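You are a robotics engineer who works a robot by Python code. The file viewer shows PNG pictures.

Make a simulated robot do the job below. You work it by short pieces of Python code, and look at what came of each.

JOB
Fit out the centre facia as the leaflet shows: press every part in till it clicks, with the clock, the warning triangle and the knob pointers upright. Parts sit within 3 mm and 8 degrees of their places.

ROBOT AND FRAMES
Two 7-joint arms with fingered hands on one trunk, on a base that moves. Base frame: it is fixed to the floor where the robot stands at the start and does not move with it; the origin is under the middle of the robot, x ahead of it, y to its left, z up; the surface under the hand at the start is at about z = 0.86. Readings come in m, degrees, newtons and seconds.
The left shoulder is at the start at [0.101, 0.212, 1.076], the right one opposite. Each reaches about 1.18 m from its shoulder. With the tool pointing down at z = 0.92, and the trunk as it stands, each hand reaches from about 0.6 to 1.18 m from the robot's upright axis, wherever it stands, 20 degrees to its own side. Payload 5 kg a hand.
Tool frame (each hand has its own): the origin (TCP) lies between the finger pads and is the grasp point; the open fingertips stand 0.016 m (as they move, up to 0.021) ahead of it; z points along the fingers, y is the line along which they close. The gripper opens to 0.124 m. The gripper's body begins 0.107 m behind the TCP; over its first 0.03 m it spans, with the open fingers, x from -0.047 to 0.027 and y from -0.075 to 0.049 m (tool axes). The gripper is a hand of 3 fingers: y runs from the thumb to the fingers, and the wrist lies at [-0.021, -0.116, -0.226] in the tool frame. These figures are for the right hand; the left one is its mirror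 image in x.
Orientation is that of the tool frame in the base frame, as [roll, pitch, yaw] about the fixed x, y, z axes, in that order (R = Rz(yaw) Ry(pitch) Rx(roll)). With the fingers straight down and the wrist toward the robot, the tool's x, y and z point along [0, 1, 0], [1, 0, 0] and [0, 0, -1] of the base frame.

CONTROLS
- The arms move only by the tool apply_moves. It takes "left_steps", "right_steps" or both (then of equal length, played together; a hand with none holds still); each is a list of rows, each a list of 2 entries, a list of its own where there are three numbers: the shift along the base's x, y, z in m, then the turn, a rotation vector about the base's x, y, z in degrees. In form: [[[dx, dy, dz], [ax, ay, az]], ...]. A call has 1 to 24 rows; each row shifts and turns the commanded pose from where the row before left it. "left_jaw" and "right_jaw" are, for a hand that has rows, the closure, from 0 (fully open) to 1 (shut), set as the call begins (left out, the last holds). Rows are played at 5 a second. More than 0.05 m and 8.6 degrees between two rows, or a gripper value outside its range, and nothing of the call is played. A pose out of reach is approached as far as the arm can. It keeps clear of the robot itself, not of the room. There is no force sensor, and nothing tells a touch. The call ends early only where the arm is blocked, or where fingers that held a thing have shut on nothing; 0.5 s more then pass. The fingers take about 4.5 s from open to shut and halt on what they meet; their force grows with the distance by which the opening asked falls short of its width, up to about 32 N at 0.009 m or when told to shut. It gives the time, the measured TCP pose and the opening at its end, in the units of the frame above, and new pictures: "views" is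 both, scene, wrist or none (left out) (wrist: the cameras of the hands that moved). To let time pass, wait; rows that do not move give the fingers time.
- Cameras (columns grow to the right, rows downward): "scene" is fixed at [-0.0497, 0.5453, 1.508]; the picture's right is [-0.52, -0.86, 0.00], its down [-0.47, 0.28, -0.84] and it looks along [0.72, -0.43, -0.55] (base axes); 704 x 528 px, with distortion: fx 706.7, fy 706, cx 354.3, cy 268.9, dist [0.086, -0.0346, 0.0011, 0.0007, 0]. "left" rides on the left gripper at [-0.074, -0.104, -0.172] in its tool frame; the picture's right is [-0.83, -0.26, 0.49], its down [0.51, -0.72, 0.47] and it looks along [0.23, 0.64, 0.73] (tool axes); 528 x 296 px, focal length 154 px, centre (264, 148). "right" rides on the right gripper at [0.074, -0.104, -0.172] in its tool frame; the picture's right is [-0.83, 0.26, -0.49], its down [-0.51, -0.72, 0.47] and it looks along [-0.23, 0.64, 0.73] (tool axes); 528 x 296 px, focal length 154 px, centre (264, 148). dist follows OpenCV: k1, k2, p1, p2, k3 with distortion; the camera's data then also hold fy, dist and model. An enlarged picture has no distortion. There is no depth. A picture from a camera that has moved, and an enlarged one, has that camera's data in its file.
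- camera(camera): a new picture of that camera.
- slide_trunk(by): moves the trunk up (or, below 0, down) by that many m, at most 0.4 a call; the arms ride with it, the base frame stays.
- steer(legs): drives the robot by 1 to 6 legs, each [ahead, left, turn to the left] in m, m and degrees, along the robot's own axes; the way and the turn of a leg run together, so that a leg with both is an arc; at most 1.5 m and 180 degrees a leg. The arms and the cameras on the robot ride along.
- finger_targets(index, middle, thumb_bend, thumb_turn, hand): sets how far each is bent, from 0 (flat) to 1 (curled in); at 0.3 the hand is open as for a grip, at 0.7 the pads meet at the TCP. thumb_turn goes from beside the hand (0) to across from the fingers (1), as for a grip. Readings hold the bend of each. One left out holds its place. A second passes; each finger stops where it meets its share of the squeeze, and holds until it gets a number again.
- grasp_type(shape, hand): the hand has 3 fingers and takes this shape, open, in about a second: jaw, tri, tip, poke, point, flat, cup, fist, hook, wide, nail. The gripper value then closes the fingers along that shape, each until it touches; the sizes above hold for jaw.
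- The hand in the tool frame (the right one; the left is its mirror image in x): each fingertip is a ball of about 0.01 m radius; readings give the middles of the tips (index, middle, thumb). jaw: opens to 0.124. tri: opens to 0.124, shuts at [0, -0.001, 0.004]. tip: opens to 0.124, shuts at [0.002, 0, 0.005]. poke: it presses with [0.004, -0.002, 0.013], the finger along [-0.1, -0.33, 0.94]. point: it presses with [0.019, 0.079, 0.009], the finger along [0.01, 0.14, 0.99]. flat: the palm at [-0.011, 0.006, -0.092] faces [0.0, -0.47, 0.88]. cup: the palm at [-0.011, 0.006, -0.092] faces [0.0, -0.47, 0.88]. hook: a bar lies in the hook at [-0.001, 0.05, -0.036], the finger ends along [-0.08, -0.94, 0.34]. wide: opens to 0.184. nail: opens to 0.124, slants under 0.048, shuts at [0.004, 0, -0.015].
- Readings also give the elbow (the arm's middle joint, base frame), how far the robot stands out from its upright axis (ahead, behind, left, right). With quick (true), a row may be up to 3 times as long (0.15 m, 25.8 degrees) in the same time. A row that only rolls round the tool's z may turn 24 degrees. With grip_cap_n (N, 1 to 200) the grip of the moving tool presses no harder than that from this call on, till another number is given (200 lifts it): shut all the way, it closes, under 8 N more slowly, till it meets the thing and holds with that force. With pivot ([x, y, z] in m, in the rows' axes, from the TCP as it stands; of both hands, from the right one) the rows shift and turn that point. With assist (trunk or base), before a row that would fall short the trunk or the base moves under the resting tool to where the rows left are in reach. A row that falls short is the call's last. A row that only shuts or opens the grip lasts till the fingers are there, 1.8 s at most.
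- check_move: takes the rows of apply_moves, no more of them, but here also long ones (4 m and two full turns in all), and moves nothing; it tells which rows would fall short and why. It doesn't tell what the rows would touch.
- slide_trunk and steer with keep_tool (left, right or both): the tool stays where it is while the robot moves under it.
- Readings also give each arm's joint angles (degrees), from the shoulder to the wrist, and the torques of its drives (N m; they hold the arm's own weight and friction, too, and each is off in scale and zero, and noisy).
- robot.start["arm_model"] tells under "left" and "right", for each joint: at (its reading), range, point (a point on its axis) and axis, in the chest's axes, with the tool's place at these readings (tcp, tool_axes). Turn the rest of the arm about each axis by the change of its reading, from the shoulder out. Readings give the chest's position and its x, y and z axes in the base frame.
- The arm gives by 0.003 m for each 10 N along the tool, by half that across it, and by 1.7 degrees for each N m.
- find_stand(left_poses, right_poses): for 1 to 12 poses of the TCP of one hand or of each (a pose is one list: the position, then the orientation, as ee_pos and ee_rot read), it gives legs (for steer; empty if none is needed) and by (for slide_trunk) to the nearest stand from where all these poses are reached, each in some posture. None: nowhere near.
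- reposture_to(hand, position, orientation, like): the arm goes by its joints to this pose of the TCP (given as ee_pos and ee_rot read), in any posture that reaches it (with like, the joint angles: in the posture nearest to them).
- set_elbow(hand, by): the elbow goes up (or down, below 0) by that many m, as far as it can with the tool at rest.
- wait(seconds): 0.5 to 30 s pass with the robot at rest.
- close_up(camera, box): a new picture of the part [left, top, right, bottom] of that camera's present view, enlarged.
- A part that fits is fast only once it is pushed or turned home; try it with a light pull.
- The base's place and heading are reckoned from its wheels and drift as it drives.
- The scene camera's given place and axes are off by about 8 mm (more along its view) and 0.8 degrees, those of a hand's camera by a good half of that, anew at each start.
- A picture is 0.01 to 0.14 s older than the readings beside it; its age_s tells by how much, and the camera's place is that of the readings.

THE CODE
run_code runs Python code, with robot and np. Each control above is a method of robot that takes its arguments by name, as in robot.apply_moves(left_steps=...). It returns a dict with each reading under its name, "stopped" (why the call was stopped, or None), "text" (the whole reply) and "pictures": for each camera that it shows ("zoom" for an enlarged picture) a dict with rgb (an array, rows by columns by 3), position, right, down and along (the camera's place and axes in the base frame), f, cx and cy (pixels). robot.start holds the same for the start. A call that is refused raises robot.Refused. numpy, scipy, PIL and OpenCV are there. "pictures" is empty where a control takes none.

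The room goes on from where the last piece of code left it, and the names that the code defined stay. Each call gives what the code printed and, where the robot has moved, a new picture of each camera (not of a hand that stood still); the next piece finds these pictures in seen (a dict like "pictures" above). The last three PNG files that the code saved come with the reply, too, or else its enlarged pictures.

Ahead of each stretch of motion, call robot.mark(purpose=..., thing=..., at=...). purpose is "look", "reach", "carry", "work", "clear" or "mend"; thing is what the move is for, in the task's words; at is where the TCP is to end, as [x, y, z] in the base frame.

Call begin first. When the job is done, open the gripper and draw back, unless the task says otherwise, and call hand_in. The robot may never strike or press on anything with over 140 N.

Request:
begin()

```text
The code runs in /workdir/runs/start0.
time_s: 0.0
left_ee_pos: [0.6309, 0.4845, 1.1771]
left_ee_rot: [180.0, 0.0, 90.1]
left_opening: 0.1237
left_shape: jaw
left_bend: [0.3, 0.3, 0.3, 0.97]
left_fingertips: [[-0.0086, 0.0708, 0.0034], [0.0156, 0.0711, 0.0048], [-0.0005, -0.0711, 0.001]]
left_joint angles: [105.5, 64.0, -13.8, 107.3, 73.5, -115.2, 23.9]
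left_joint torques: [22.93, 13.77, 14.4, -2.4, -0.86, 1.68, -0.47]
left_elbow: [0.3183, 0.6395, 1.0313]
right_ee_pos: [0.8373, -0.0586, 1.1616]
right_ee_rot: [180.0, 0.1, 89.9]
right_opening: 0.1236
right_shape: jaw
right_bend: [0.3, 0.3, 0.3, 0.97]
right_fingertips: [[0.0086, 0.0705, 0.0041], [-0.0156, 0.0719, 0.005], [0.0003, -0.0722, 0.0018]]
right_joint angles: [121.6, 18.0, -40.2, 89.3, 44.8, -115.2, 42.4]
right_joint torques: [54.03, 2.22, 10.25, 1.43, -0.77, 0.76, 0.73]
right_elbow: [0.5637, -0.3385, 1.0595]
trunk travel left (down, up): [-0.264, 0.299]
robot x, y, heading: [-0.0019, 0.0025, 0.0]
stands out: [0.932, 0.299, 0.73, 0.43]
chest position: [0.0855, 0.0001, 1.0866]
chest axes: [[0.8019, 0.0, -0.5975], [0.0, 1.0, 0.0], [0.5975, 0.0, 0.8019]]
at 0 s; pictures: scene, right, left
```

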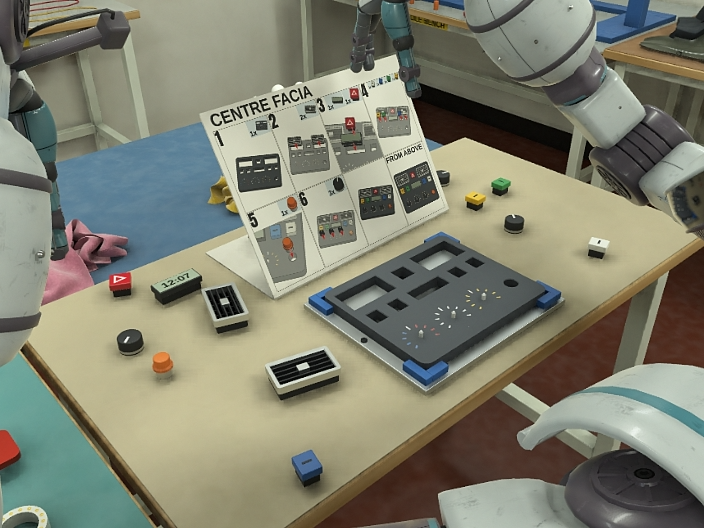

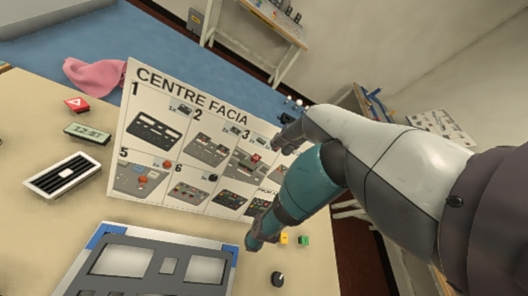

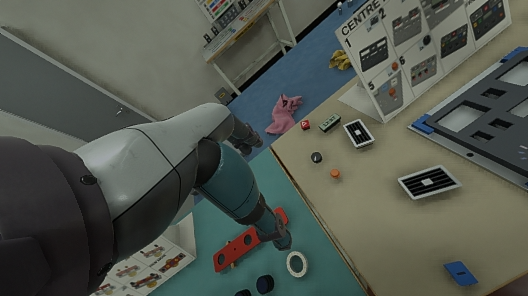

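```python
from PIL import Image
import os
print(os.getcwd())
print(robot.start.keys())
def save(p,name): Image.fromarray(p['rgb']).save(name)
r=robot.close_up(camera='scene',box=[190,50,460,300]); print(r['text']); save(r['pictures']['zoom'],'a.png'); print(r['pictures']['zoom']['rgb'].shape)
r=robot.close_up(camera='scene',box=[205,90,325,205]); save(r['pictures']['zoom'],'b.png')
r=robot.close_up(camera='scene',box=[315,60,435,175]); save(r['pictures']['zoom'],'c.png')
print(robot.start['arm_model'])
for k,v in robot.start['pictures'].items(): print(k,{a:b for a,b in v.items() if a!='rgb'})
```

```text
/workdir/runs/start0
dict_keys(['stopped', 'text', 'time_s', 'left_ee_pos', 'left_ee_rot', 'left_opening', 'left_shape', 'left_bend', 'left_fingertips', 'left_joint angles', 'left_joint torques', 'left_elbow', 'right_ee_pos', 'right_ee_rot', 'right_opening', 'right_shape', 'right_bend', 'right_fingertips', 'right_joint angles', 'right_joint torques', 'right_elbow', 'trunk travel left (down, up)', 'robot x, y, heading', 'stands out', 'chest position', 'chest axes', 'pictures', 'arm_model'])
2.11 times; it has an f, cx and cy of its own
(525, 704, 3)
{'left': {'at': [105.49, 64.01, -13.81, 107.3, 73.46, -115.17, 23.94], 'range': [[-66.0, 170.0], [-23.0, 147.0], [-147.0, 147.0], [2.0, 144.0], [-164.0, 164.0], [-115.0, 115.0], [-172.0, 172.0]], 'point': [[0.02, 0.1279, 0.0], [0.02, 0.2117, 0.0], [0.0806, 0.3407, 0.0168], [0.2201, 0.638, 0.0917], [0.2092, 0.6158, 0.2354], [0.1564, 0.5055, 0.5096], [0.2092, 0.5055, 0.4942]], 'axis': [[0.0, -1.0, 0.0], [-0.2671, 0.0, 0.9637], [-0.4223, -0.8989, -0.1171], [0.9049, -0.4256, 0.0031], [0.1758, 0.3672, -0.9134], [-0.1139, -0.914, -0.3894], [-0.9598, 0.0, 0.2809]], 'slides': [False, False, False, False, False, False, False], 'tcp':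 [0.384, 0.4842, 0.398], 'tool_axes': [[0.0, 1.0, -0.0001], [0.8019, 0.0001, 0.5975], [0.5975, 0.0, -0.8019]]}, 'right': {'at': [121.63, 18.05, -40.24, 89.33, 44.82, -115.17, 42.42], 'range': [[-66.0, 170.0], [-23.0, 147.0], [-147.0, 147.0], [2.0, 144.0], [-164.0, 164.0], [-115.0, 115.0], [-172.0, 172.0]], 'point': [[0.02, -0.128, 0.0], [0.02, -0.2117, 0.0], [0.1362, -0.2562, 0.0716], [0.399, -0.3379, 0.2657], [0.397, -0.263, 0.3907], [0.3309, -0.0797, 0.6192], [0.3836, -0.0797, 0.6037]], 'axis': [[0.0, -1.0, 0.0], [0.5244, 0.0, -0.8514], [0.8095, -0.3098, 0.4986], [-0.5402, -0.7258, 0.426], [-0.2204, 0.6105, 0.7607], [0.1894, -0.7382, 0.6474], [0.9598, -0.0001, -0.2809]], 'slides': [False, False, False, False, False, False, False], 'tcp': [0.5584, -0.0583, 0.5075], 'tool_axes': [[0.0001, 1.0, 0.0001], [0.8019, -0.0001, 0.5975], [0.5975, 0.0, -0.8019]]}}
scene {'position': array([-0.0497,  0.5453,  1.508 ]), 'right': array([-0.5164, -0.8563,  0.    ]), 'down': array([-0.47  ,  0.2834, -0.8359]), 'along': array([ 0.7158, -0.4317, -0.5489]), 'f': 706.7, 'cx': 354.3, 'cy': 268.9, 'fy': 706.0, 'dist': array([ 0.086 , -0.0346,  0.0011,  0.0007,  0.    ]), 'model': 'radial', 'age_s': 0.031}
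right {'position': array([0.7321, 0.0143, 1.3328]), 'right': array([ 0.2618, -0.8298,  0.4929]), 'down': array([-0.7216, -0.5075, -0.471 ]), 'along': array([ 0.641 , -0.2323, -0.7316]), 'f': 153.8, 'cx': 264.0, 'cy': 148.0, 'age_s': 0.036}
left {'position': array([0.5257, 0.411 , 1.348 ]), 'right': array([-0.2615, -0.8304, -0.4921]), 'down': array([-0.7213,  0.5068, -0.472 ]), 'along': array([ 0.6413,  0.2315, -0.7316]), 'f': 153.8, 'cx': 264.0, 'cy': 148.0, 'age_s': 0.038}
at 0 s; pictures: a.png, b.png, c.png
```

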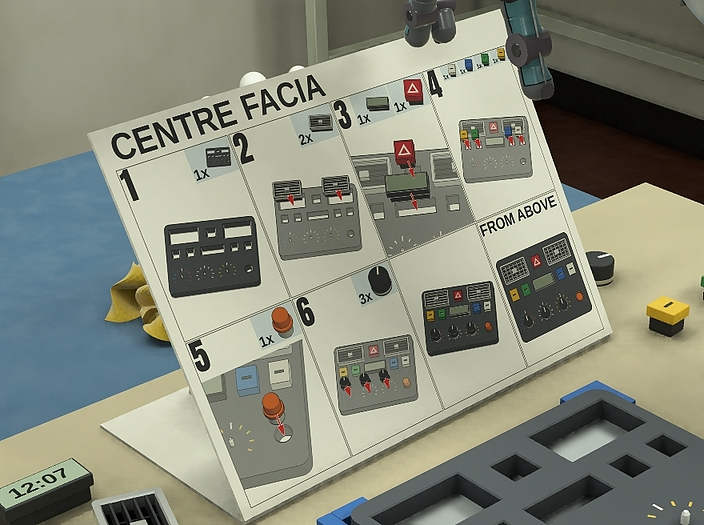

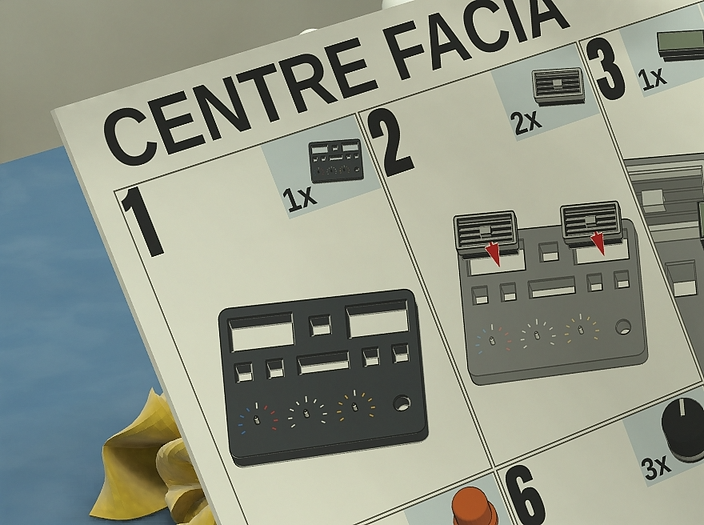

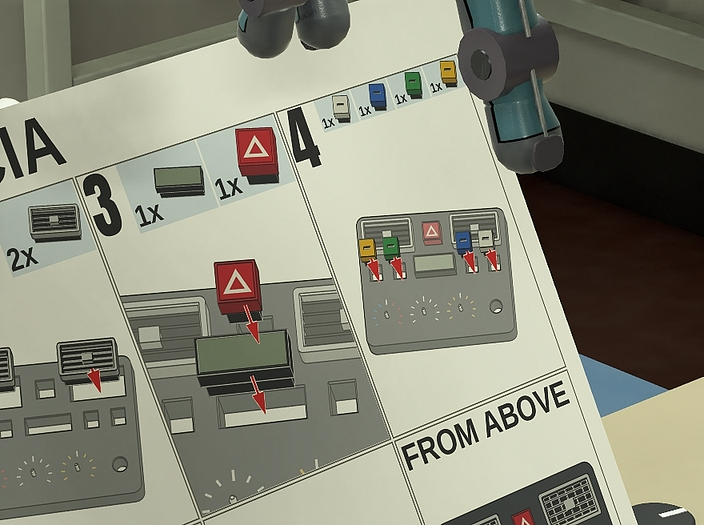

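```python
Z={}
def zoom(box,name,cam='scene'):
    r=robot.close_up(camera=cam,box=box); p=r['pictures']['zoom']; save(p,name+'.png'); Z[name]=p; return p
zoom([345,140,455,235],'a')
zoom([245,170,365,290],'b')
zoom([295,220,575,400],'c')
print({a:b for a,b in Z['c'].items() if a!='rgb'})
```

```text
{'position': array([-0.0497,  0.5453,  1.508 ]), 'right': array([-0.5164, -0.8563,  0.    ]), 'down': array([-0.47  ,  0.2834, -0.8359]), 'along': array([ 0.7158, -0.4317, -0.5489]), 'f': 1789.2, 'cx': 149.9, 'cy': 158.9, 'age_s': 0.031}
at 0 s; pictures: a.png, b.png, c.png
```

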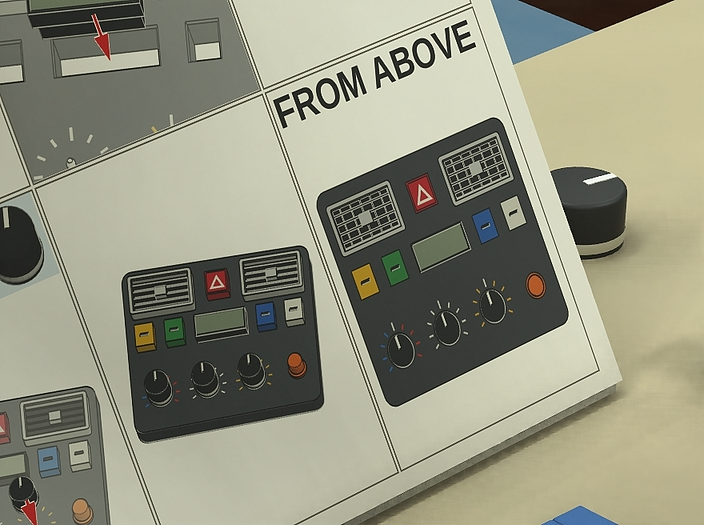

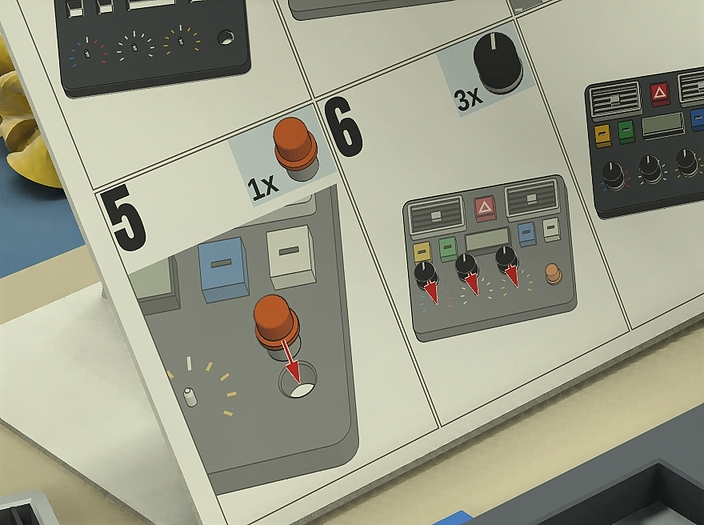

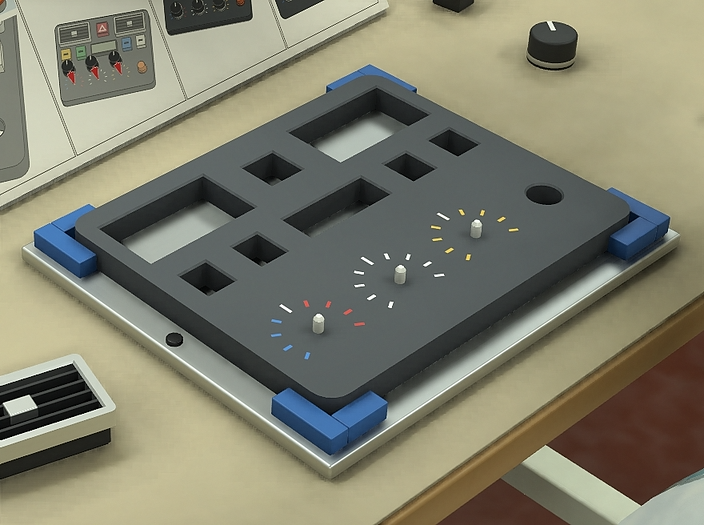

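```python
zoom([95,250,215,340],'d')
zoom([100,310,220,400],'e')
zoom([240,325,360,415],'f')
```

```text
at 0 s; pictures: d.png, e.png, f.png
```

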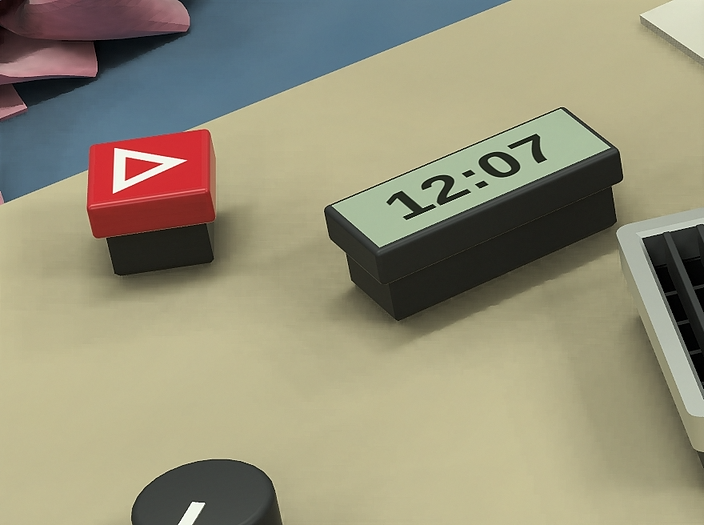

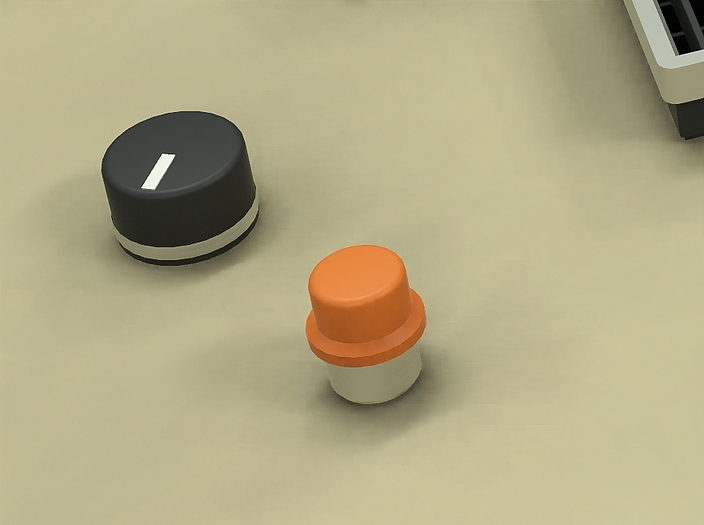

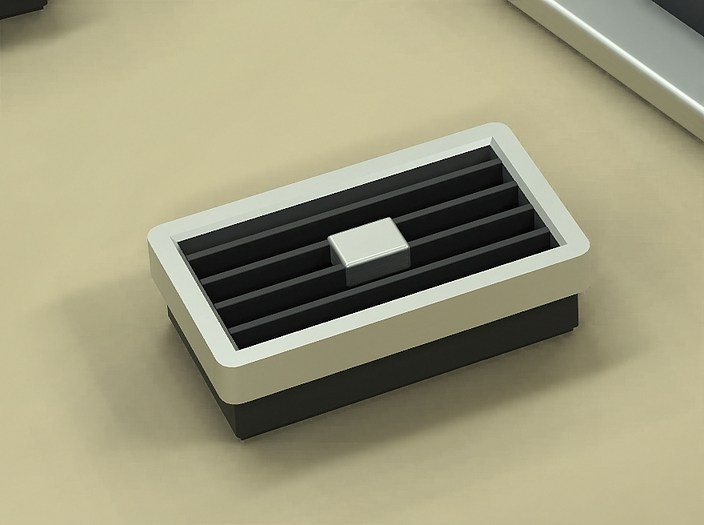

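```python
zoom([425,155,545,245],'g')
zoom([540,205,660,295],'h')
zoom([250,420,370,510],'i')
```

```text
at 0 s; pictures: g.png, h.png, i.png
```

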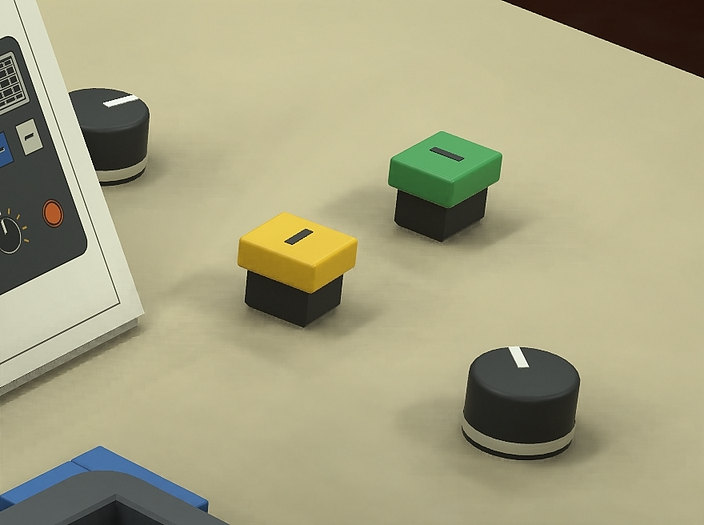

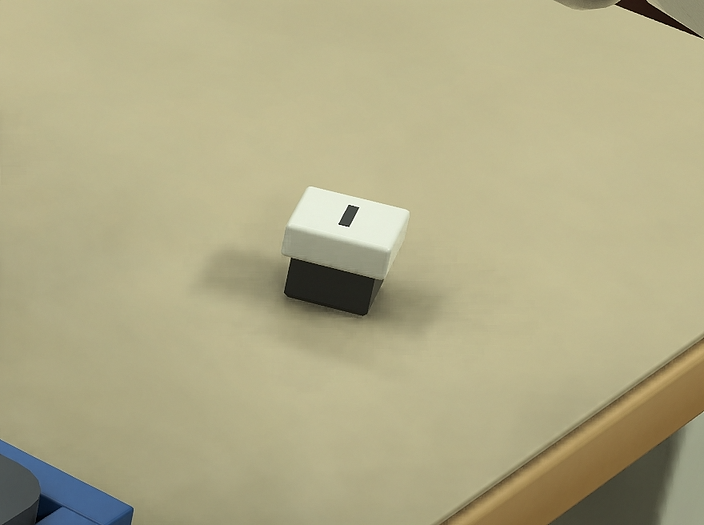

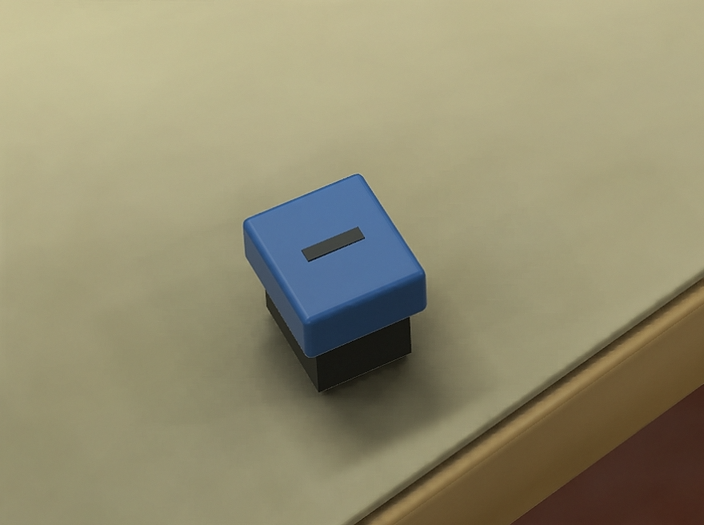

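```python
zoom([300,255,420,345],'j')
zoom([385,225,505,315],'k')
zoom([385,290,505,380],'l')
```

```text
at 0 s; pictures: j.png, k.png, l.png
```

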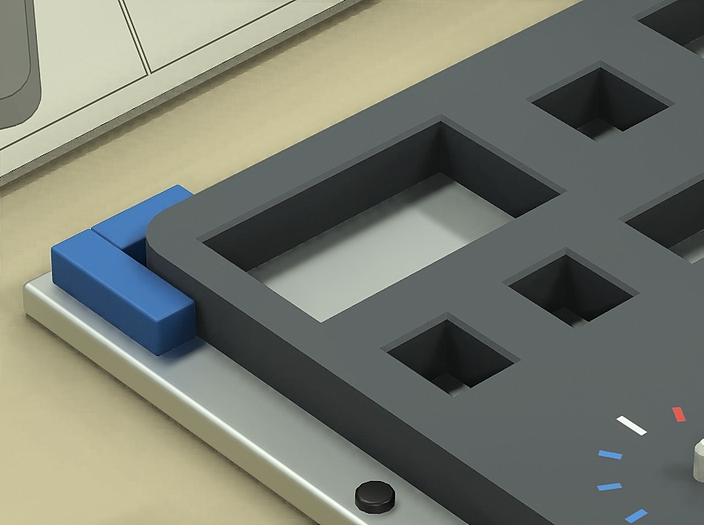

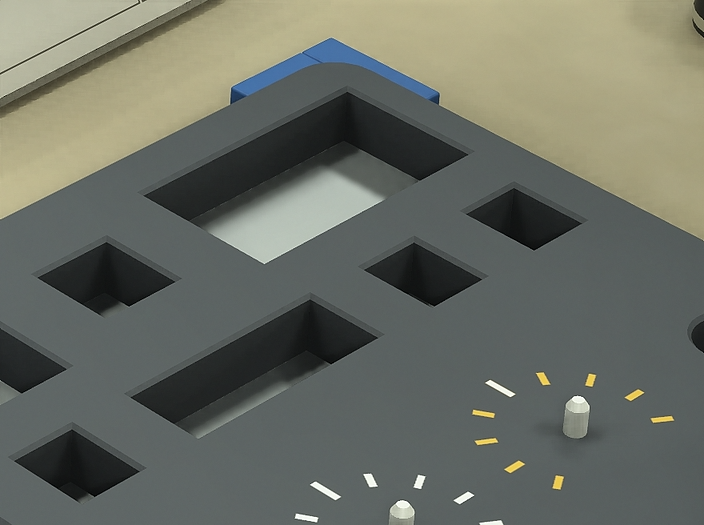

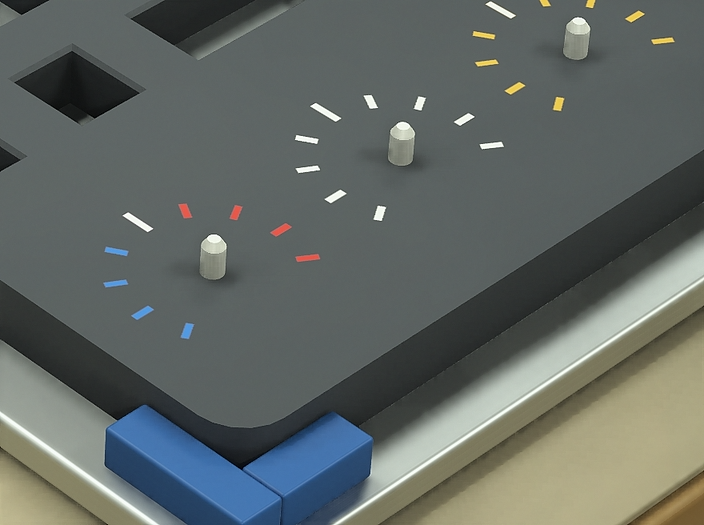

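```python
zoom([455,245,575,335],'m')
zoom([170,260,290,350],'n')
zoom([50,170,274,296],'o','right')
```

```text
at 0 s; pictures: m.png, n.png, o.png
```

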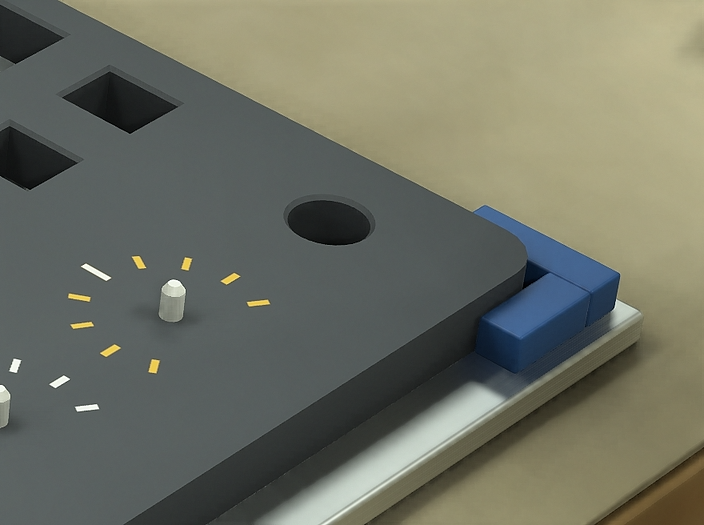

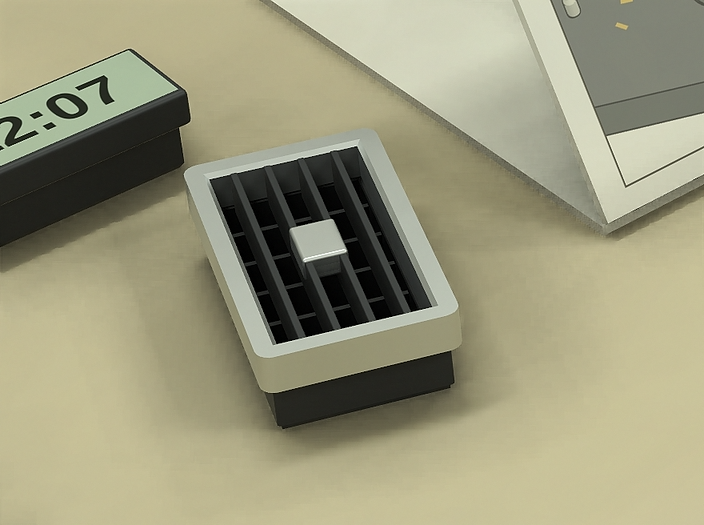

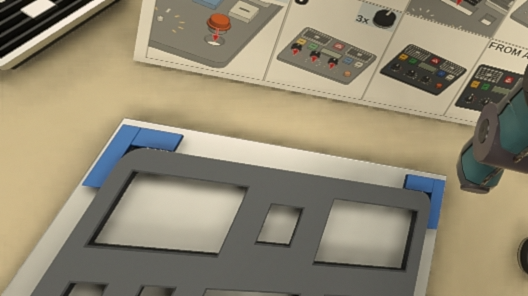

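```python
import cv2
from scipy.spatial.transform import Rotation as Rot
from scipy.optimize import least_squares
np.set_printoptions(precision=4,suppress=True,linewidth=160)
def axes(p):
    M=np.array([p['right'],p['down'],p['along']]).T
    u,s,vt=np.linalg.svd(M); return u@vt
def ray0(p,uv):
    d=axes(p)@np.array([(uv[0]-p['cx'])/p['f'],(uv[1]-p['cy'])/p['f'],1]); return np.array(p['position']),d/np.linalg.norm(d)
def onz0(p,uv,z):
    o,d=ray0(p,uv); return o+d*(z-o[2])/d[2]
def height0(p,uvb,uvt,z):
    b=onz0(p,uvb,z); o,d=ray0(p,uvt)
    t=((b-o)[:2]@d[:2])/(d[:2]@d[:2]); return (o+t*d)-b
for k in Z: print(k,Z[k]['f'],Z[k]['cx'],Z[k]['cy'],Z[k]['rgb'].shape)
print('plate',height0(Z['j'],(24,314),(24,286),.86))
print('facia hole',height0(Z['j'],(441,172),(441,115),.868))
zf=0.886
for nm,k,pts in [('ventL','j',[(196,241),(441,115),(567,191),(322,322)]),('ventR','k',[(140,195),(348,87),(475,151),(265,264)]),('tri','k',[(32,276),(106,236),(182,278),(103,317)]),('clock','k',[(126,395),(311,293),(384,335),(197,438)]),
 ('s1','j',[(381,349),(448,312),(521,360),(452,397)]),('s2','j',[(504,285),(567,247),(640,293),(573,328)]),('s3','k',[(360,267),(414,236),(488,276),(433,307)]),('s4','k',[(463,212),(514,182),(588,221),(535,250)])]:
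    P=np.array([onz0(Z[k],q,zf) for q in pts]); print(nm,P.mean(0),[ (round(np.linalg.norm(P[(i+1)%4]-P[i])*1000,1),round(np.degrees(np.arctan2(*(P[(i+1)%4]-P[i])[1::-1])),1)) for i in range(4)])
for nm,k,q in [('p1','l',(213,272)),('p2','l',(401,158)),('p3','l',(576,52)),('li','m',(329,219))]: print(nm,onz0(Z[k],q,zf))
print('peg',height0(Z['l'],(213,272),(214,239),zf))
zt=0.887
for nm,k,pts in [('vent1','f',[(143,232),(505,118),(595,247),(224,372)]),('vent2','n',[(181,168),(371,126),(462,312),(257,362)]),('tri','d',[(90,145),(210,129),(211,191),(87,208)]),('clock','d',[(324,207),(564,106),(622,151),(379,254)]),
 ('yel','g',[(238,238),(284,211),(359,237),(315,266)]),('grn','g',[(388,158),(441,130),(503,153),(450,183)]),('wht','h',[(285,226),(308,185),(410,209),(388,252)]),('blu','i',[(242,221),(359,172),(428,273),(306,324)])]:
    P=np.array([onz0(Z[k],q,zt) for q in pts]); print(nm,P.mean(0),[ (round(np.linalg.norm(P[(i+1)%4]-P[i])*1000,1),round(np.degrees(np.arctan2(*(P[(i+1)%4]-P[i])[1::-1])),1)) for i in range(4)])
for nm,k,q in [('k1','e',(174,152)),('li','e',(358,273)),('k2','g',(524,372)),('k3','g',(103,106))]: print(nm,onz0(Z[k],q,.88))
```

```text
a 3911.7 99.7 712.5 (525, 704, 3)
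b 3091.0 567.1 432.5 (525, 704, 3)
c 1789.2 149.9 158.9 (525, 704, 3)
d 4132.6 1508.3 110.3 (525, 704, 3)
e 4132.6 1478.5 -237.6 (525, 704, 3)
f 4136.3 668.9 -327.8 (525, 704, 3)
g 4128.8 -407.4 664.1 (525, 704, 3)
h 4143.9 -1071.5 372.8 (525, 704, 3)
i 4169.1 611.8 -885.5 (525, 704, 3)
j 4121.3 318.8 80.9 (525, 704, 3)
k 4121.3 -175.1 255.9 (525, 704, 3)
l 4125.0 -175.3 -122.7 (525, 704, 3)
m 4128.8 -580.5 139.3 (525, 704, 3)
n 4125.0 1074.2 51.9 (525, 704, 3)
o 361.3 503.6 -51.7 (296, 528, 3)
plate [-0.0002 -0.0003  0.0091]
facia hole [0.0002 0.0003 0.0188]
ventL [0.6978 0.0747 0.886 ] [(np.float64(87.7), np.float64(-79.0)), (np.float64(48.5), np.float64(-169.2)), (np.float64(86.9), np.float64(100.7)), (np.float64(48.0), np.float64(11.8))]
ventR [ 0.7275 -0.0836  0.886 ] [(np.float64(87.6), np.float64(-78.7)), (np.float64(48.2), np.float64(-168.6)), (np.float64(87.8), np.float64(100.9)), (np.float64(47.6), np.float64(11.1))]
tri [ 0.7132 -0.0043  0.886 ] [(np.float64(29.3), np.float64(-77.9)), (np.float64(28.7), np.float64(-168.2)), (np.float64(29.5), np.float64(98.9)), (np.float64(27.0), np.float64(11.4))]
clock [ 0.658  -0.0146  0.886 ] [(np.float64(71.6), np.float64(-79.0)), (np.float64(26.7), np.float64(-170.1)), (np.float64(71.2), np.float64(100.2)), (np.float64(25.7), np.float64(10.6))]
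s1 [0.638  0.0922 0.886 ] [(np.float64(23.2), np.float64(-78.9)), (np.float64(26.7), np.float64(-169.7)), (np.float64(23.2), np.float64(99.4)), (np.float64(26.1), np.float64(10.2))]
s2 [0.6457 0.0507 0.886 ] [(np.float64(23.8), np.float64(-76.6)), (np.float64(26.7), np.float64(-169.9)), (np.float64(23.3), np.float64(98.8)), (np.float64(24.8), np.float64(11.2))]
s3 [ 0.6704 -0.0801  0.886 ] [(np.float64(22.8), np.float64(-78.0)), (np.float64(26.8), np.float64(-169.5)), (np.float64(22.7), np.float64(100.8)), (np.float64(26.3), np.float64(10.8))]
s4 [ 0.678  -0.1217  0.886 ] [(np.float64(22.7), np.float64(-77.4)), (np.float64(27.0), np.float64(-170.0)), (np.float64(22.4), np.float64(100.0)), (np.float64(26.0), np.float64(10.7))]
p1 [0.5657 0.0654 0.886 ]
p2 [ 0.5784 -0.001   0.886 ]
p3 [ 0.591  -0.0675  0.886 ]
li [ 0.6031 -0.1316  0.886 ]
peg [0.0002 0.0002 0.01  ]
vent1 [0.5948 0.2358 0.887 ] [(np.float64(90.3), np.float64(-94.5)), (np.float64(50.5), np.float64(174.5)), (np.float64(89.9), np.float64(86.0)), (np.float64(51.2), np.float64(-5.0))]
vent2 [0.7857 0.2683 0.887 ] [(np.float64(51.1), np.float64(-98.5)), (np.float64(89.5), np.float64(171.6)), (np.float64(52.1), np.float64(82.0)), (np.float64(90.0), np.float64(-9.0))]
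tri [0.9242 0.3833 0.887 ] [(np.float64(31.4), np.float64(-106.6)), (np.float64(30.9), np.float64(164.1)), (np.float64(31.7), np.float64(73.4)), (np.float64(30.9), np.float64(-16.5))]
clock [0.8744 0.3105 0.887 ] [(np.float64(72.8), np.float64(-79.1)), (np.float64(29.8), np.float64(-169.2)), (np.float64(72.7), np.float64(100.3)), (np.float64(29.0), np.float64(11.0))]
yel [ 0.8578 -0.2702  0.887 ] [(np.float64(26.1), np.float64(-73.7)), (np.float64(28.6), np.float64(-161.4)), (np.float64(26.5), np.float64(108.3)), (np.float64(29.5), np.float64(17.7))]
grn [ 0.8791 -0.3507  0.887 ] [(np.float64(30.4), np.float64(-76.3)), (np.float64(25.1), np.float64(-165.6)), (np.float64(31.3), np.float64(104.7)), (np.float64(25.7), np.float64(12.3))]
wht [ 0.618  -0.3372  0.887 ] [(np.float64(26.6), np.float64(-60.6)), (np.float64(29.2), np.float64(-148.9)), (np.float64(27.3), np.float64(119.5)), (np.float64(29.3), np.float64(29.6))]
blu [0.4486 0.3071 0.887 ] [(np.float64(25.3), np.float64(-91.6)), (np.float64(29.1), np.float64(178.6)), (np.float64(25.6), np.float64(87.5)), (np.float64(28.7), np.float64(-2.1))]
k1 [0.7852 0.4106 0.88  ]
li [0.7185 0.3869 0.88  ]
k2 [ 0.7615 -0.2817  0.88  ]
k3 [ 0.9812 -0.2844  0.88  ]
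at 0 s; pictures: none, as the robot has not moved
```

```python
S0=robot.start
sc=S0['pictures']['scene']
def undist(uv):
    K=np.array([[706.7,0,354.3],[0,706,268.9],[0,0,1]])
    return cv2.undistortPoints(np.array([[uv]],float),K,sc['dist'],P=np.array([[706.7,0,354.3],[0,706.7,268.9],[0,0,1]]))[0,0]
for nm,q in [('leafBL',(274,298)),('leafBR',(450,210)),('leaf back L',(205,252)),('table nearL',(180,528)),('table farL',(20,340)),('tablefarR',(465,138)),('tablefront',(400,450)),('tablefront2',(690,243))]:
    print(nm,onz0(sc,undist(q),.86))
def tri0(obs):
    A=np.zeros((3,3));b=np.zeros(3)
    for p,uv in obs:
        o,d=ray0(p,uv); M=np.eye(3)-np.outer(d,d); A+=M;b+=M@o
    X=np.linalg.solve(A,b); return X,[np.linalg.norm(np.cross(X-ray0(p,uv)[0],ray0(p,uv)[1])) for p,uv in obs]
print('leafTL',tri0([(sc,undist((201,112))),(S0['pictures']['right'],(129,57))]))
print('ventL TL',tri0([(Z['j'],(196,241)),(Z['o'],(131,171))]))
print('ventR BR',tri0([(Z['k'],(475,151)),(Z['o'],(405,271))]))
def pose(x,y,z,h): return [x,y,z,180,0,90+h]
for hand,lst in [('left',[('vent1',.595,.236,[-4.5]),('vent2',.786,.268,[81.5,-98.5,-8.5]),('ventL',.698,.075,[11,-79]),('ventR',.7275,-.084,[11,-79]),('tri',.924,.383,[-106.6,-16.6,-196.6]),('triH',.713,-.004,[11,-79,101]),('blue',.449,.307,[-2,-92]),('s3',.67,-.08,[11,-79]),('liH',.603,-.132,[11,-30,-79]),('p1',.566,.065,[60,11,-30,-79,-120]),('k1',.785,.41,[90,45,0,-90,-140])]),
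                 ('right',[('yel',.858,-.27,[17,107]),('grn',.879,-.35,[104,14,-76]),('wht',.618,-.337,[29.5,119.5]),('s1',.638,.092,[11,101]),('s2',.646,.051,[11,101]),('s4',.678,-.122,[11,101]),('k3',.981,-.284,[-60,0,60]),('p2',.578,0,[11,50,101]),('p3',.591,-.0675,[11,50,101])])]:
    for nm,x,y,hs in lst:
        for h in hs:
            r=robot.find_stand(**{hand+'_poses':[pose(x,y,.89,h),pose(x,y,.95,h)]})
            print(hand,nm,h,{k:v for k,v in r.items() if k in('legs','by')})
print(r)
```

```text
leafBL [0.7892 0.1866 0.86  ]
leafBR [ 0.8767 -0.2267  0.86  ]
leaf back L [0.9743 0.229  0.86  ]
table nearL [0.4618 0.453  0.86  ]
table farL [0.8838 0.5398 0.86  ]
tablefarR [ 1.1362 -0.4688  0.86  ]
tablefront [0.4291 0.1928 0.86  ]
tablefront2 [ 0.565  -0.5063  0.86  ]
leafTL (array([0.9416, 0.2133, 1.1163]), [np.float64(0.003834085837402356), np.float64(0.0038340858374023654)])
ventL TL (array([0.7146, 0.1128, 0.8801]), [np.float64(0.007845782864889798), np.float64(0.007845782864889605)])
ventR BR (array([ 0.7096, -0.1379,  0.8877]), [np.float64(0.00709721472766371), np.float64(0.007097214727663674)])
left vent1 -4.5 {'legs': [], 'by': 0.0}
left vent2 81.5 {'legs': [], 'by': 0.0}
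left vent2 -98.5 {'legs': [], 'by': 0.0}
left vent2 -8.5 {'legs': [], 'by': 0.0}
left ventL 11 {'legs': [], 'by': 0.0}
left ventL -79 {'legs': [], 'by': 0.0}
left ventR 11 {'legs': [], 'by': 0.0}
left ventR -79 {'legs': [], 'by': 0.0}
left tri -106.6 {'legs': [[0.225, 0.0, 0.0]], 'by': 0.0}
left tri -16.6 {'legs': [[0.075, 0.0, 0.0]], 'by': 0.0}
left tri -196.6 {'legs': [[0.225, 0.0, 0.0]], 'by': 0.0}
left triH 11 {'legs': [], 'by': 0.0}
left triH -79 {'legs': [], 'by': 0.0}
left triH 101 {'legs': [], 'by': 0.1}
left blue -2 {'legs': [[-0.075, -0.075, 0.0]], 'by': 0.0}
left blue -92 {'legs': [], 'by': 0.0}
left s3 11 {'legs': [], 'by': 0.0}
left s3 -79 {'legs': [], 'by': 0.0}
left liH 11 {'legs': [], 'by': 0.0}
left liH -30 {'legs': [], 'by': 0.0}
left liH -79 {'legs': [], 'by': 0.0}
left p1 60 {'legs': [], 'by': 0.0}
left p1 11 {'legs': [], 'by': 0.0}
left p1 -30 {'legs': [], 'by': 0.0}
left p1 -79 {'legs': [], 'by': 0.0}
left p1 -120 {'legs': [], 'by': 0.0}
left k1 90 {'legs': [], 'by': 0.0}
left k1 45 {'legs': [], 'by': 0.0}
left k1 0 {'legs': [], 'by': 0.0}
left k1 -90 {'legs': [[0.075, 0.0, 0.0]], 'by': 0.0}
left k1 -140 {'legs': [[0.075, 0.075, 0.0]], 'by': 0.0}
right yel 17 {'legs': [], 'by': 0.0}
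right yel 107 {'legs': [[0.15, 0.0, 0.0]], 'by': 0.0}
right grn 104 {'legs': [[0.15, 0.0, 0.0]], 'by': 0.0}
right grn 14 {'legs': [], 'by': 0.0}
right grn -76 {'legs': [], 'by': 0.0}
right wht 29.5 {'legs': [], 'by': 0.0}
right wht 119.5 {'legs': [], 'by': 0.0}
right s1 11 {'legs': [], 'by': 0.0}
right s1 101 {'legs': [], 'by': 0.0}
right s2 11 {'legs': [], 'by': 0.0}
right s2 101 {'legs': [], 'by': 0.0}
right s4 11 {'legs': [], 'by': 0.0}
right s4 101 {'legs': [], 'by': 0.0}
right k3 -60 {'legs': [[0.075, 0.0, 0.0]], 'by': 0.0}
right k3 0 {'legs': [[0.075, 0.0, 0.0]], 'by': 0.0}
right k3 60 {'legs': [[0.15, 0.0, 0.0]], 'by': 0.0}
right p2 11 {'legs': [], 'by': 0.0}
right p2 50 {'legs': [], 'by': 0.0}
right p2 101 {'legs': [], 'by': 0.0}
right p3 11 {'legs': [], 'by': 0.0}
right p3 50 {'legs': [], 'by': 0.0}
right p3 101 {'legs': [], 'by': 0.0}
{'stopped': None, 'text': 'legs: []\nby: 0.0', 'legs': [], 'by': 0.0, 'pictures': {}}
at 0 s; pictures: scene
```

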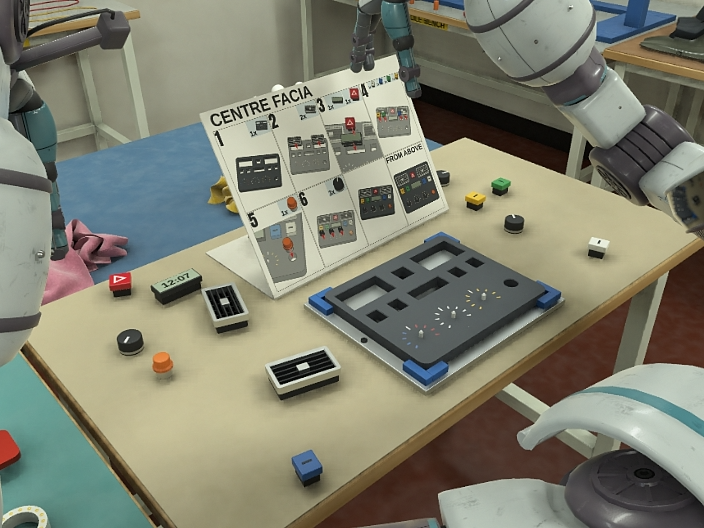

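```python
AM=S0['arm_model']
CH={'p':np.array(S0['chest position']),'R':np.array(S0['chest axes']).T}
def fk(hand,q,ch=None,full=False):
    ch=ch or CH; m=AM[hand]; R=np.eye(3); t=np.zeros(3); pts=[]
    for i in range(7):
        a=np.array(m['axis'][i]); a=a/np.linalg.norm(a); p=np.array(m['point'][i])
        pts.append(ch['p']+ch['R']@(R@p+t))
        Ri=cv2.Rodrigues(a*np.radians(q[i]-m['at'][i]))[0]
        t=t+R@(p-Ri@p); R=R@Ri
    P=ch['p']+ch['R']@(R@np.array(m['tcp'])+t); RR=ch['R']@R@np.array(m['tool_axes']).T
    return (P,RR,pts) if full else (P,RR)
def Rh(h,tilt=0,side=0):
    return Rot.from_euler('z',h,degrees=True).as_matrix()@Rot.from_euler('yx',[-tilt,side],degrees=True).as_matrix()@np.array([[0,1,0],[1,0,0],[0,0,-1.]]).T
def ik(hand,P,R,q0=None,ch=None,n=6):
    m=AM[hand]; rg=np.array(m['range']); best=None; rng=np.random.default_rng(0)
    for k in range(n):
        q=np.array(q0 if q0 is not None else m['at'],float) if k==0 else rg[:,0]+rng.random(7)*(rg[:,1]-rg[:,0])
        q=np.clip(q,rg[:,0]+1,rg[:,1]-1); qq=q.copy()
        def res(q):
            p,r=fk(hand,q,ch); return np.r_[(p-P)*1000,np.degrees(Rot.from_matrix(r@R.T).as_rotvec())*3,(q-qq)*0.003]
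        s=least_squares(res,q,bounds=(rg[:,0],rg[:,1]),max_nfev=40); e=np.linalg.norm(s.fun[:6])
        if best is None or e<best[0]: best=(e,s.x)
        if e<0.5: break
    return best
print(fk('left',S0['left_joint angles'],full=True))
def Rof(r,hand): return Rot.from_euler('xyz',r[hand+'_ee_rot'],degrees=True).as_matrix()
def chk(hand,poses,r0=None):
    r0=r0 or LAST; p=np.array(r0[hand+'_ee_pos']); R=Rof(r0,hand); rows=[]
    for P,RR in poses:
        rows.append([list(map(float,np.array(P)-p)),list(map(float,Rot.from_matrix(RR@R.T).as_rotvec(degrees=True)))]); p=np.array(P);R=RR
    return robot.check_move(**{hand+'_steps':rows})['text']
LAST=S0
for hand,nm,x,y,hs in [('left','tri',.924,.383,[-106.6,-16.6]),('left','blue',.449,.307,[-2,-92]),('left','k1',.785,.41,[100,-100]),('left','p1',.566,.065,[11,-50,-79]),('left','vent2',.786,.268,[81.5]),('right','k3',.981,-.284,[-60,-30,0]),('right','grn',.879,-.35,[-76,14])]:
    for h in hs:
        e,q=ik(hand,np.array([x,y,.89]),Rh(h)); print(hand,nm,h,round(e,1),q.round(0),fk(hand,q,full=True)[2][3])
        print('    ',chk(hand,[([x,y,.98],Rh(h)),([x,y,.88],Rh(h))]))
```

```text
(array([0.6311, 0.4842, 1.1764]), array([[ 0.0011,  1.    , -0.0004],
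       [ 1.    , -0.001 ,  0.0002],
       [ 0.0001, -0.0004, -1.    ]]), [array([0.1015, 0.128 , 1.0747]), array([0.1015, 0.2118, 1.0747]), array([0.1602, 0.3408, 1.0519]), array([0.3169, 0.6381, 1.0286]), array([0.3939, 0.6159, 1.1504]), array([0.5153, 0.5056, 1.4019]), array([0.5485, 0.5056, 1.358 ])])
left tri -106.6 0.0 [ 122.   23.  -35.   19.   74. -115. -107.] [0.5511 0.3789 1.0639]
     left hand would fall short: row 1 (row 1: joint 6 at its end (1 is at the shoulder); short by 0.005 m and 1.0 degrees; another posture of the arm reaches the last pose; with assist the robot looks for a place from which the rows are in reach)
left fingertips at the last pose, as now bent (base frame): [[0.895, 0.317, 0.876], [0.919, 0.31, 0.875], [0.945, 0.452, 0.878]]
left tri -16.6 0.0 [ 95.  40. -27.  80.  55. -84.  -1.] [0.4367 0.5097 0.904 ]
     every row is in reach
left fingertips at the last pose, as now bent (base frame): [[0.989, 0.354, 0.876], [0.997, 0.378, 0.875], [0.855, 0.403, 0.878]]
left blue -2 50.2 [ 91.  95. -45. 144.  85. -71.  48.] [0.1018 0.6905 1.1061]
     left hand would fall short: row 1, 2 (row 1: joint 4 at its end (1 is at the shoulder); short by 0.066 m and 0.0 degrees; the last pose is in reach with the trunk moved by 0.25 m; with assist the robot looks for a place from which the rows are in reach)
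left fingertips at the last pose, as now bent (base frame): [[0.52, 0.295, 0.876], [0.521, 0.32, 0.875], [0.377, 0.309, 0.878]]
left blue -92 0.0 [  52.   50.   13.  134.  108. -110.  -35.] [0.2151 0.585  0.7954]
     every row is in reach
left fingertips at the last pose, as now bent (base frame): [[0.437, 0.236, 0.876], [0.462, 0.235, 0.875], [0.452, 0.379, 0.878]]
left k1 100 0.0 [ 139.   50. -102.   93.   73. -115.  136.] [0.4293 0.5567 1.1365]
     every row is in reach
left fingertips at the last pose, as now bent (base frame): [[0.782, 0.481, 0.876], [0.757, 0.477, 0.875], [0.797, 0.339, 0.878]]
left k1 -100 0.0 [ 102.   50.  -41.   72.  103. -108.  -76.] [0.4118 0.5605 0.9637]
     every row is in reach
left fingertips at the last pose, as now bent (base frame): [[0.764, 0.341, 0.876], [0.788, 0.337, 0.875], [0.798, 0.481, 0.878]]
left p1 11 0.0 [ 113.   39.  -69.  141.   54. -115.   97.] [0.4853 0.4883 0.9942]
     every row is in reach
left fingertips at the last pose, as now bent (base frame): [[0.637, 0.069, 0.876], [0.633, 0.094, 0.875], [0.495, 0.051, 0.878]]
left p1 -50 0.0 [ 85.  40. -35. 136.  67. -95.  22.] [0.4058 0.5015 0.843 ]
     every row is in reach
left fingertips at the last pose, as now bent (base frame): [[0.605, 0.004, 0.876], [0.624, 0.02, 0.875], [0.52, 0.12, 0.878]]
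left p1 -79 0.0 [ 84.  37. -32. 128.  83. -95.  -8.] [0.4111 0.4856 0.831 ]
     every row is in reach
left fingertips at the last pose, as now bent (base frame): [[0.571, -0.007, 0.876], [0.595, -0.002, 0.875], [0.552, 0.135, 0.878]]
left vent2 81.5 0.0 [ 135.   42.  -97.   99.   70. -115.  133.] [0.4764 0.5067 1.1265]
     every row is in reach
left fingertips at the last pose, as now bent (base frame): [[0.806, 0.337, 0.876], [0.781, 0.34, 0.875], [0.775, 0.197, 0.878]]
right k3 -60 0.0 [ 107.   23.  -45.   68.   17. -110.   75.] [ 0.5352 -0.3741  0.9494]
     every row is in reach
right fingertips at the last pose, as now bent (base frame): [[1.023, -0.341, 0.875], [1.002, -0.354, 0.874], [0.944, -0.221, 0.877]]
right k3 -30 0.0 [103.  29. -41.  76.  26. -96.  51.] [ 0.5085 -0.4195  0.9286]
     every row is in reach
right fingertips at the last pose, as now bent (base frame): [[1.046, -0.311, 0.875], [1.034, -0.333, 0.874], [0.918, -0.248, 0.877]]
right k3 0 0.0 [100.  30. -32.  76.  38. -86.  19.] [ 0.4945 -0.4307  0.9079]
     every row is in reach
right fingertips at the last pose, as now bent (base frame): [[1.051, -0.275, 0.875], [1.052, -0.3, 0.874], [0.908, -0.284, 0.877]]
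right grn -76 0.0 [ 119.   42.  -74.   84.   47. -115.  106.] [ 0.4806 -0.5031  1.0362]
     every row is in reach
right fingertips at the last pose, as now bent (base frame): [[0.904, -0.416, 0.875], [0.88, -0.423, 0.874], [0.86, -0.28, 0.877]]
right grn 14 0.0 [ 89.  41. -23.  91.  51. -89.   7.] [ 0.4174 -0.5128  0.8754]
     every row is in reach
right fingertips at the last pose, as now bent (base frame): [[0.945, -0.324, 0.875], [0.952, -0.348, 0.874], [0.808, -0.367, 0.877]]
at 0 s; pictures: scene
```

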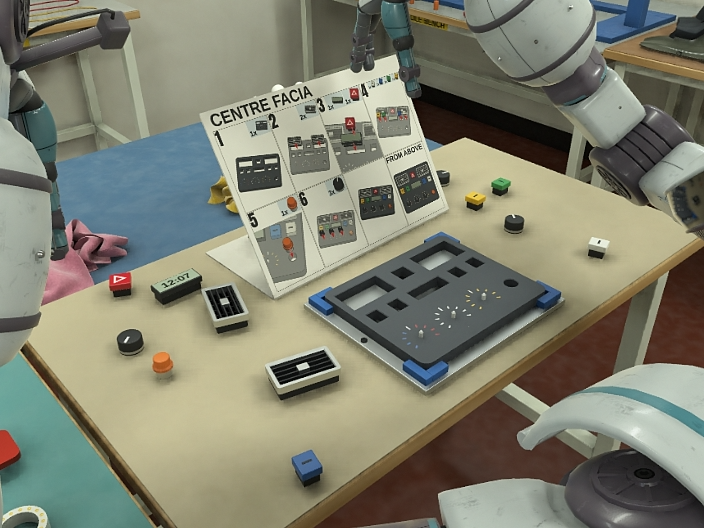

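```python
def proj0(p,X):
    c=(np.atleast_2d(X)-p['position'])@axes(p); return np.c_[c[:,0]/c[:,2]*p['f']+p['cx'],c[:,1]/c[:,2]*p['f']+p['cy']]
h=np.radians(10.9); U=np.array([np.sin(h),-np.cos(h),0]); V=np.array([np.cos(h),np.sin(h),0]); O=np.array([.658,-.0146,.886])
zoom([290,290,410,380],'p'); zoom([400,320,520,410],'q'); zoom([460,270,580,360],'r')
s=4.0
uu,vv=np.meshgrid((np.arange(1280)-640)/s,(400-np.arange(1000))/s)
X=O+uu.reshape(-1,1)*U/1000+vv.reshape(-1,1)*V/1000
out=np.zeros((1000,1280,3),np.uint8)
for k in 'cpqrjklm':
    q=proj0(Z[k],X).reshape(1000,1280,2).astype(np.float32)
    m=(q[...,0]>1)&(q[...,0]<702)&(q[...,1]>1)&(q[...,1]<523)
    out[m]=cv2.remap(Z[k]['rgb'],q[...,0],q[...,1],cv2.INTER_LINEAR)[m]
Image.fromarray(out).save('a.png')
def crop(p,box,k=4,g=1.0):
    a=p['rgb'] if isinstance(p,dict) else p
    a=a[box[1]:box[3],box[0]:box[2]]; a=np.clip(a*float(g),0,255).astype(np.uint8); return cv2.resize(a,None,fx=k,fy=k,interpolation=cv2.INTER_CUBIC)
Image.fromarray(crop(Z['j'],(370,230,650,410),4,2)).save('b.png')
Image.fromarray(crop(Z['i'],(230,160,450,400),4,2)).save('c.png')
```

```text
at 0 s; pictures: a.png, b.png, c.png
```

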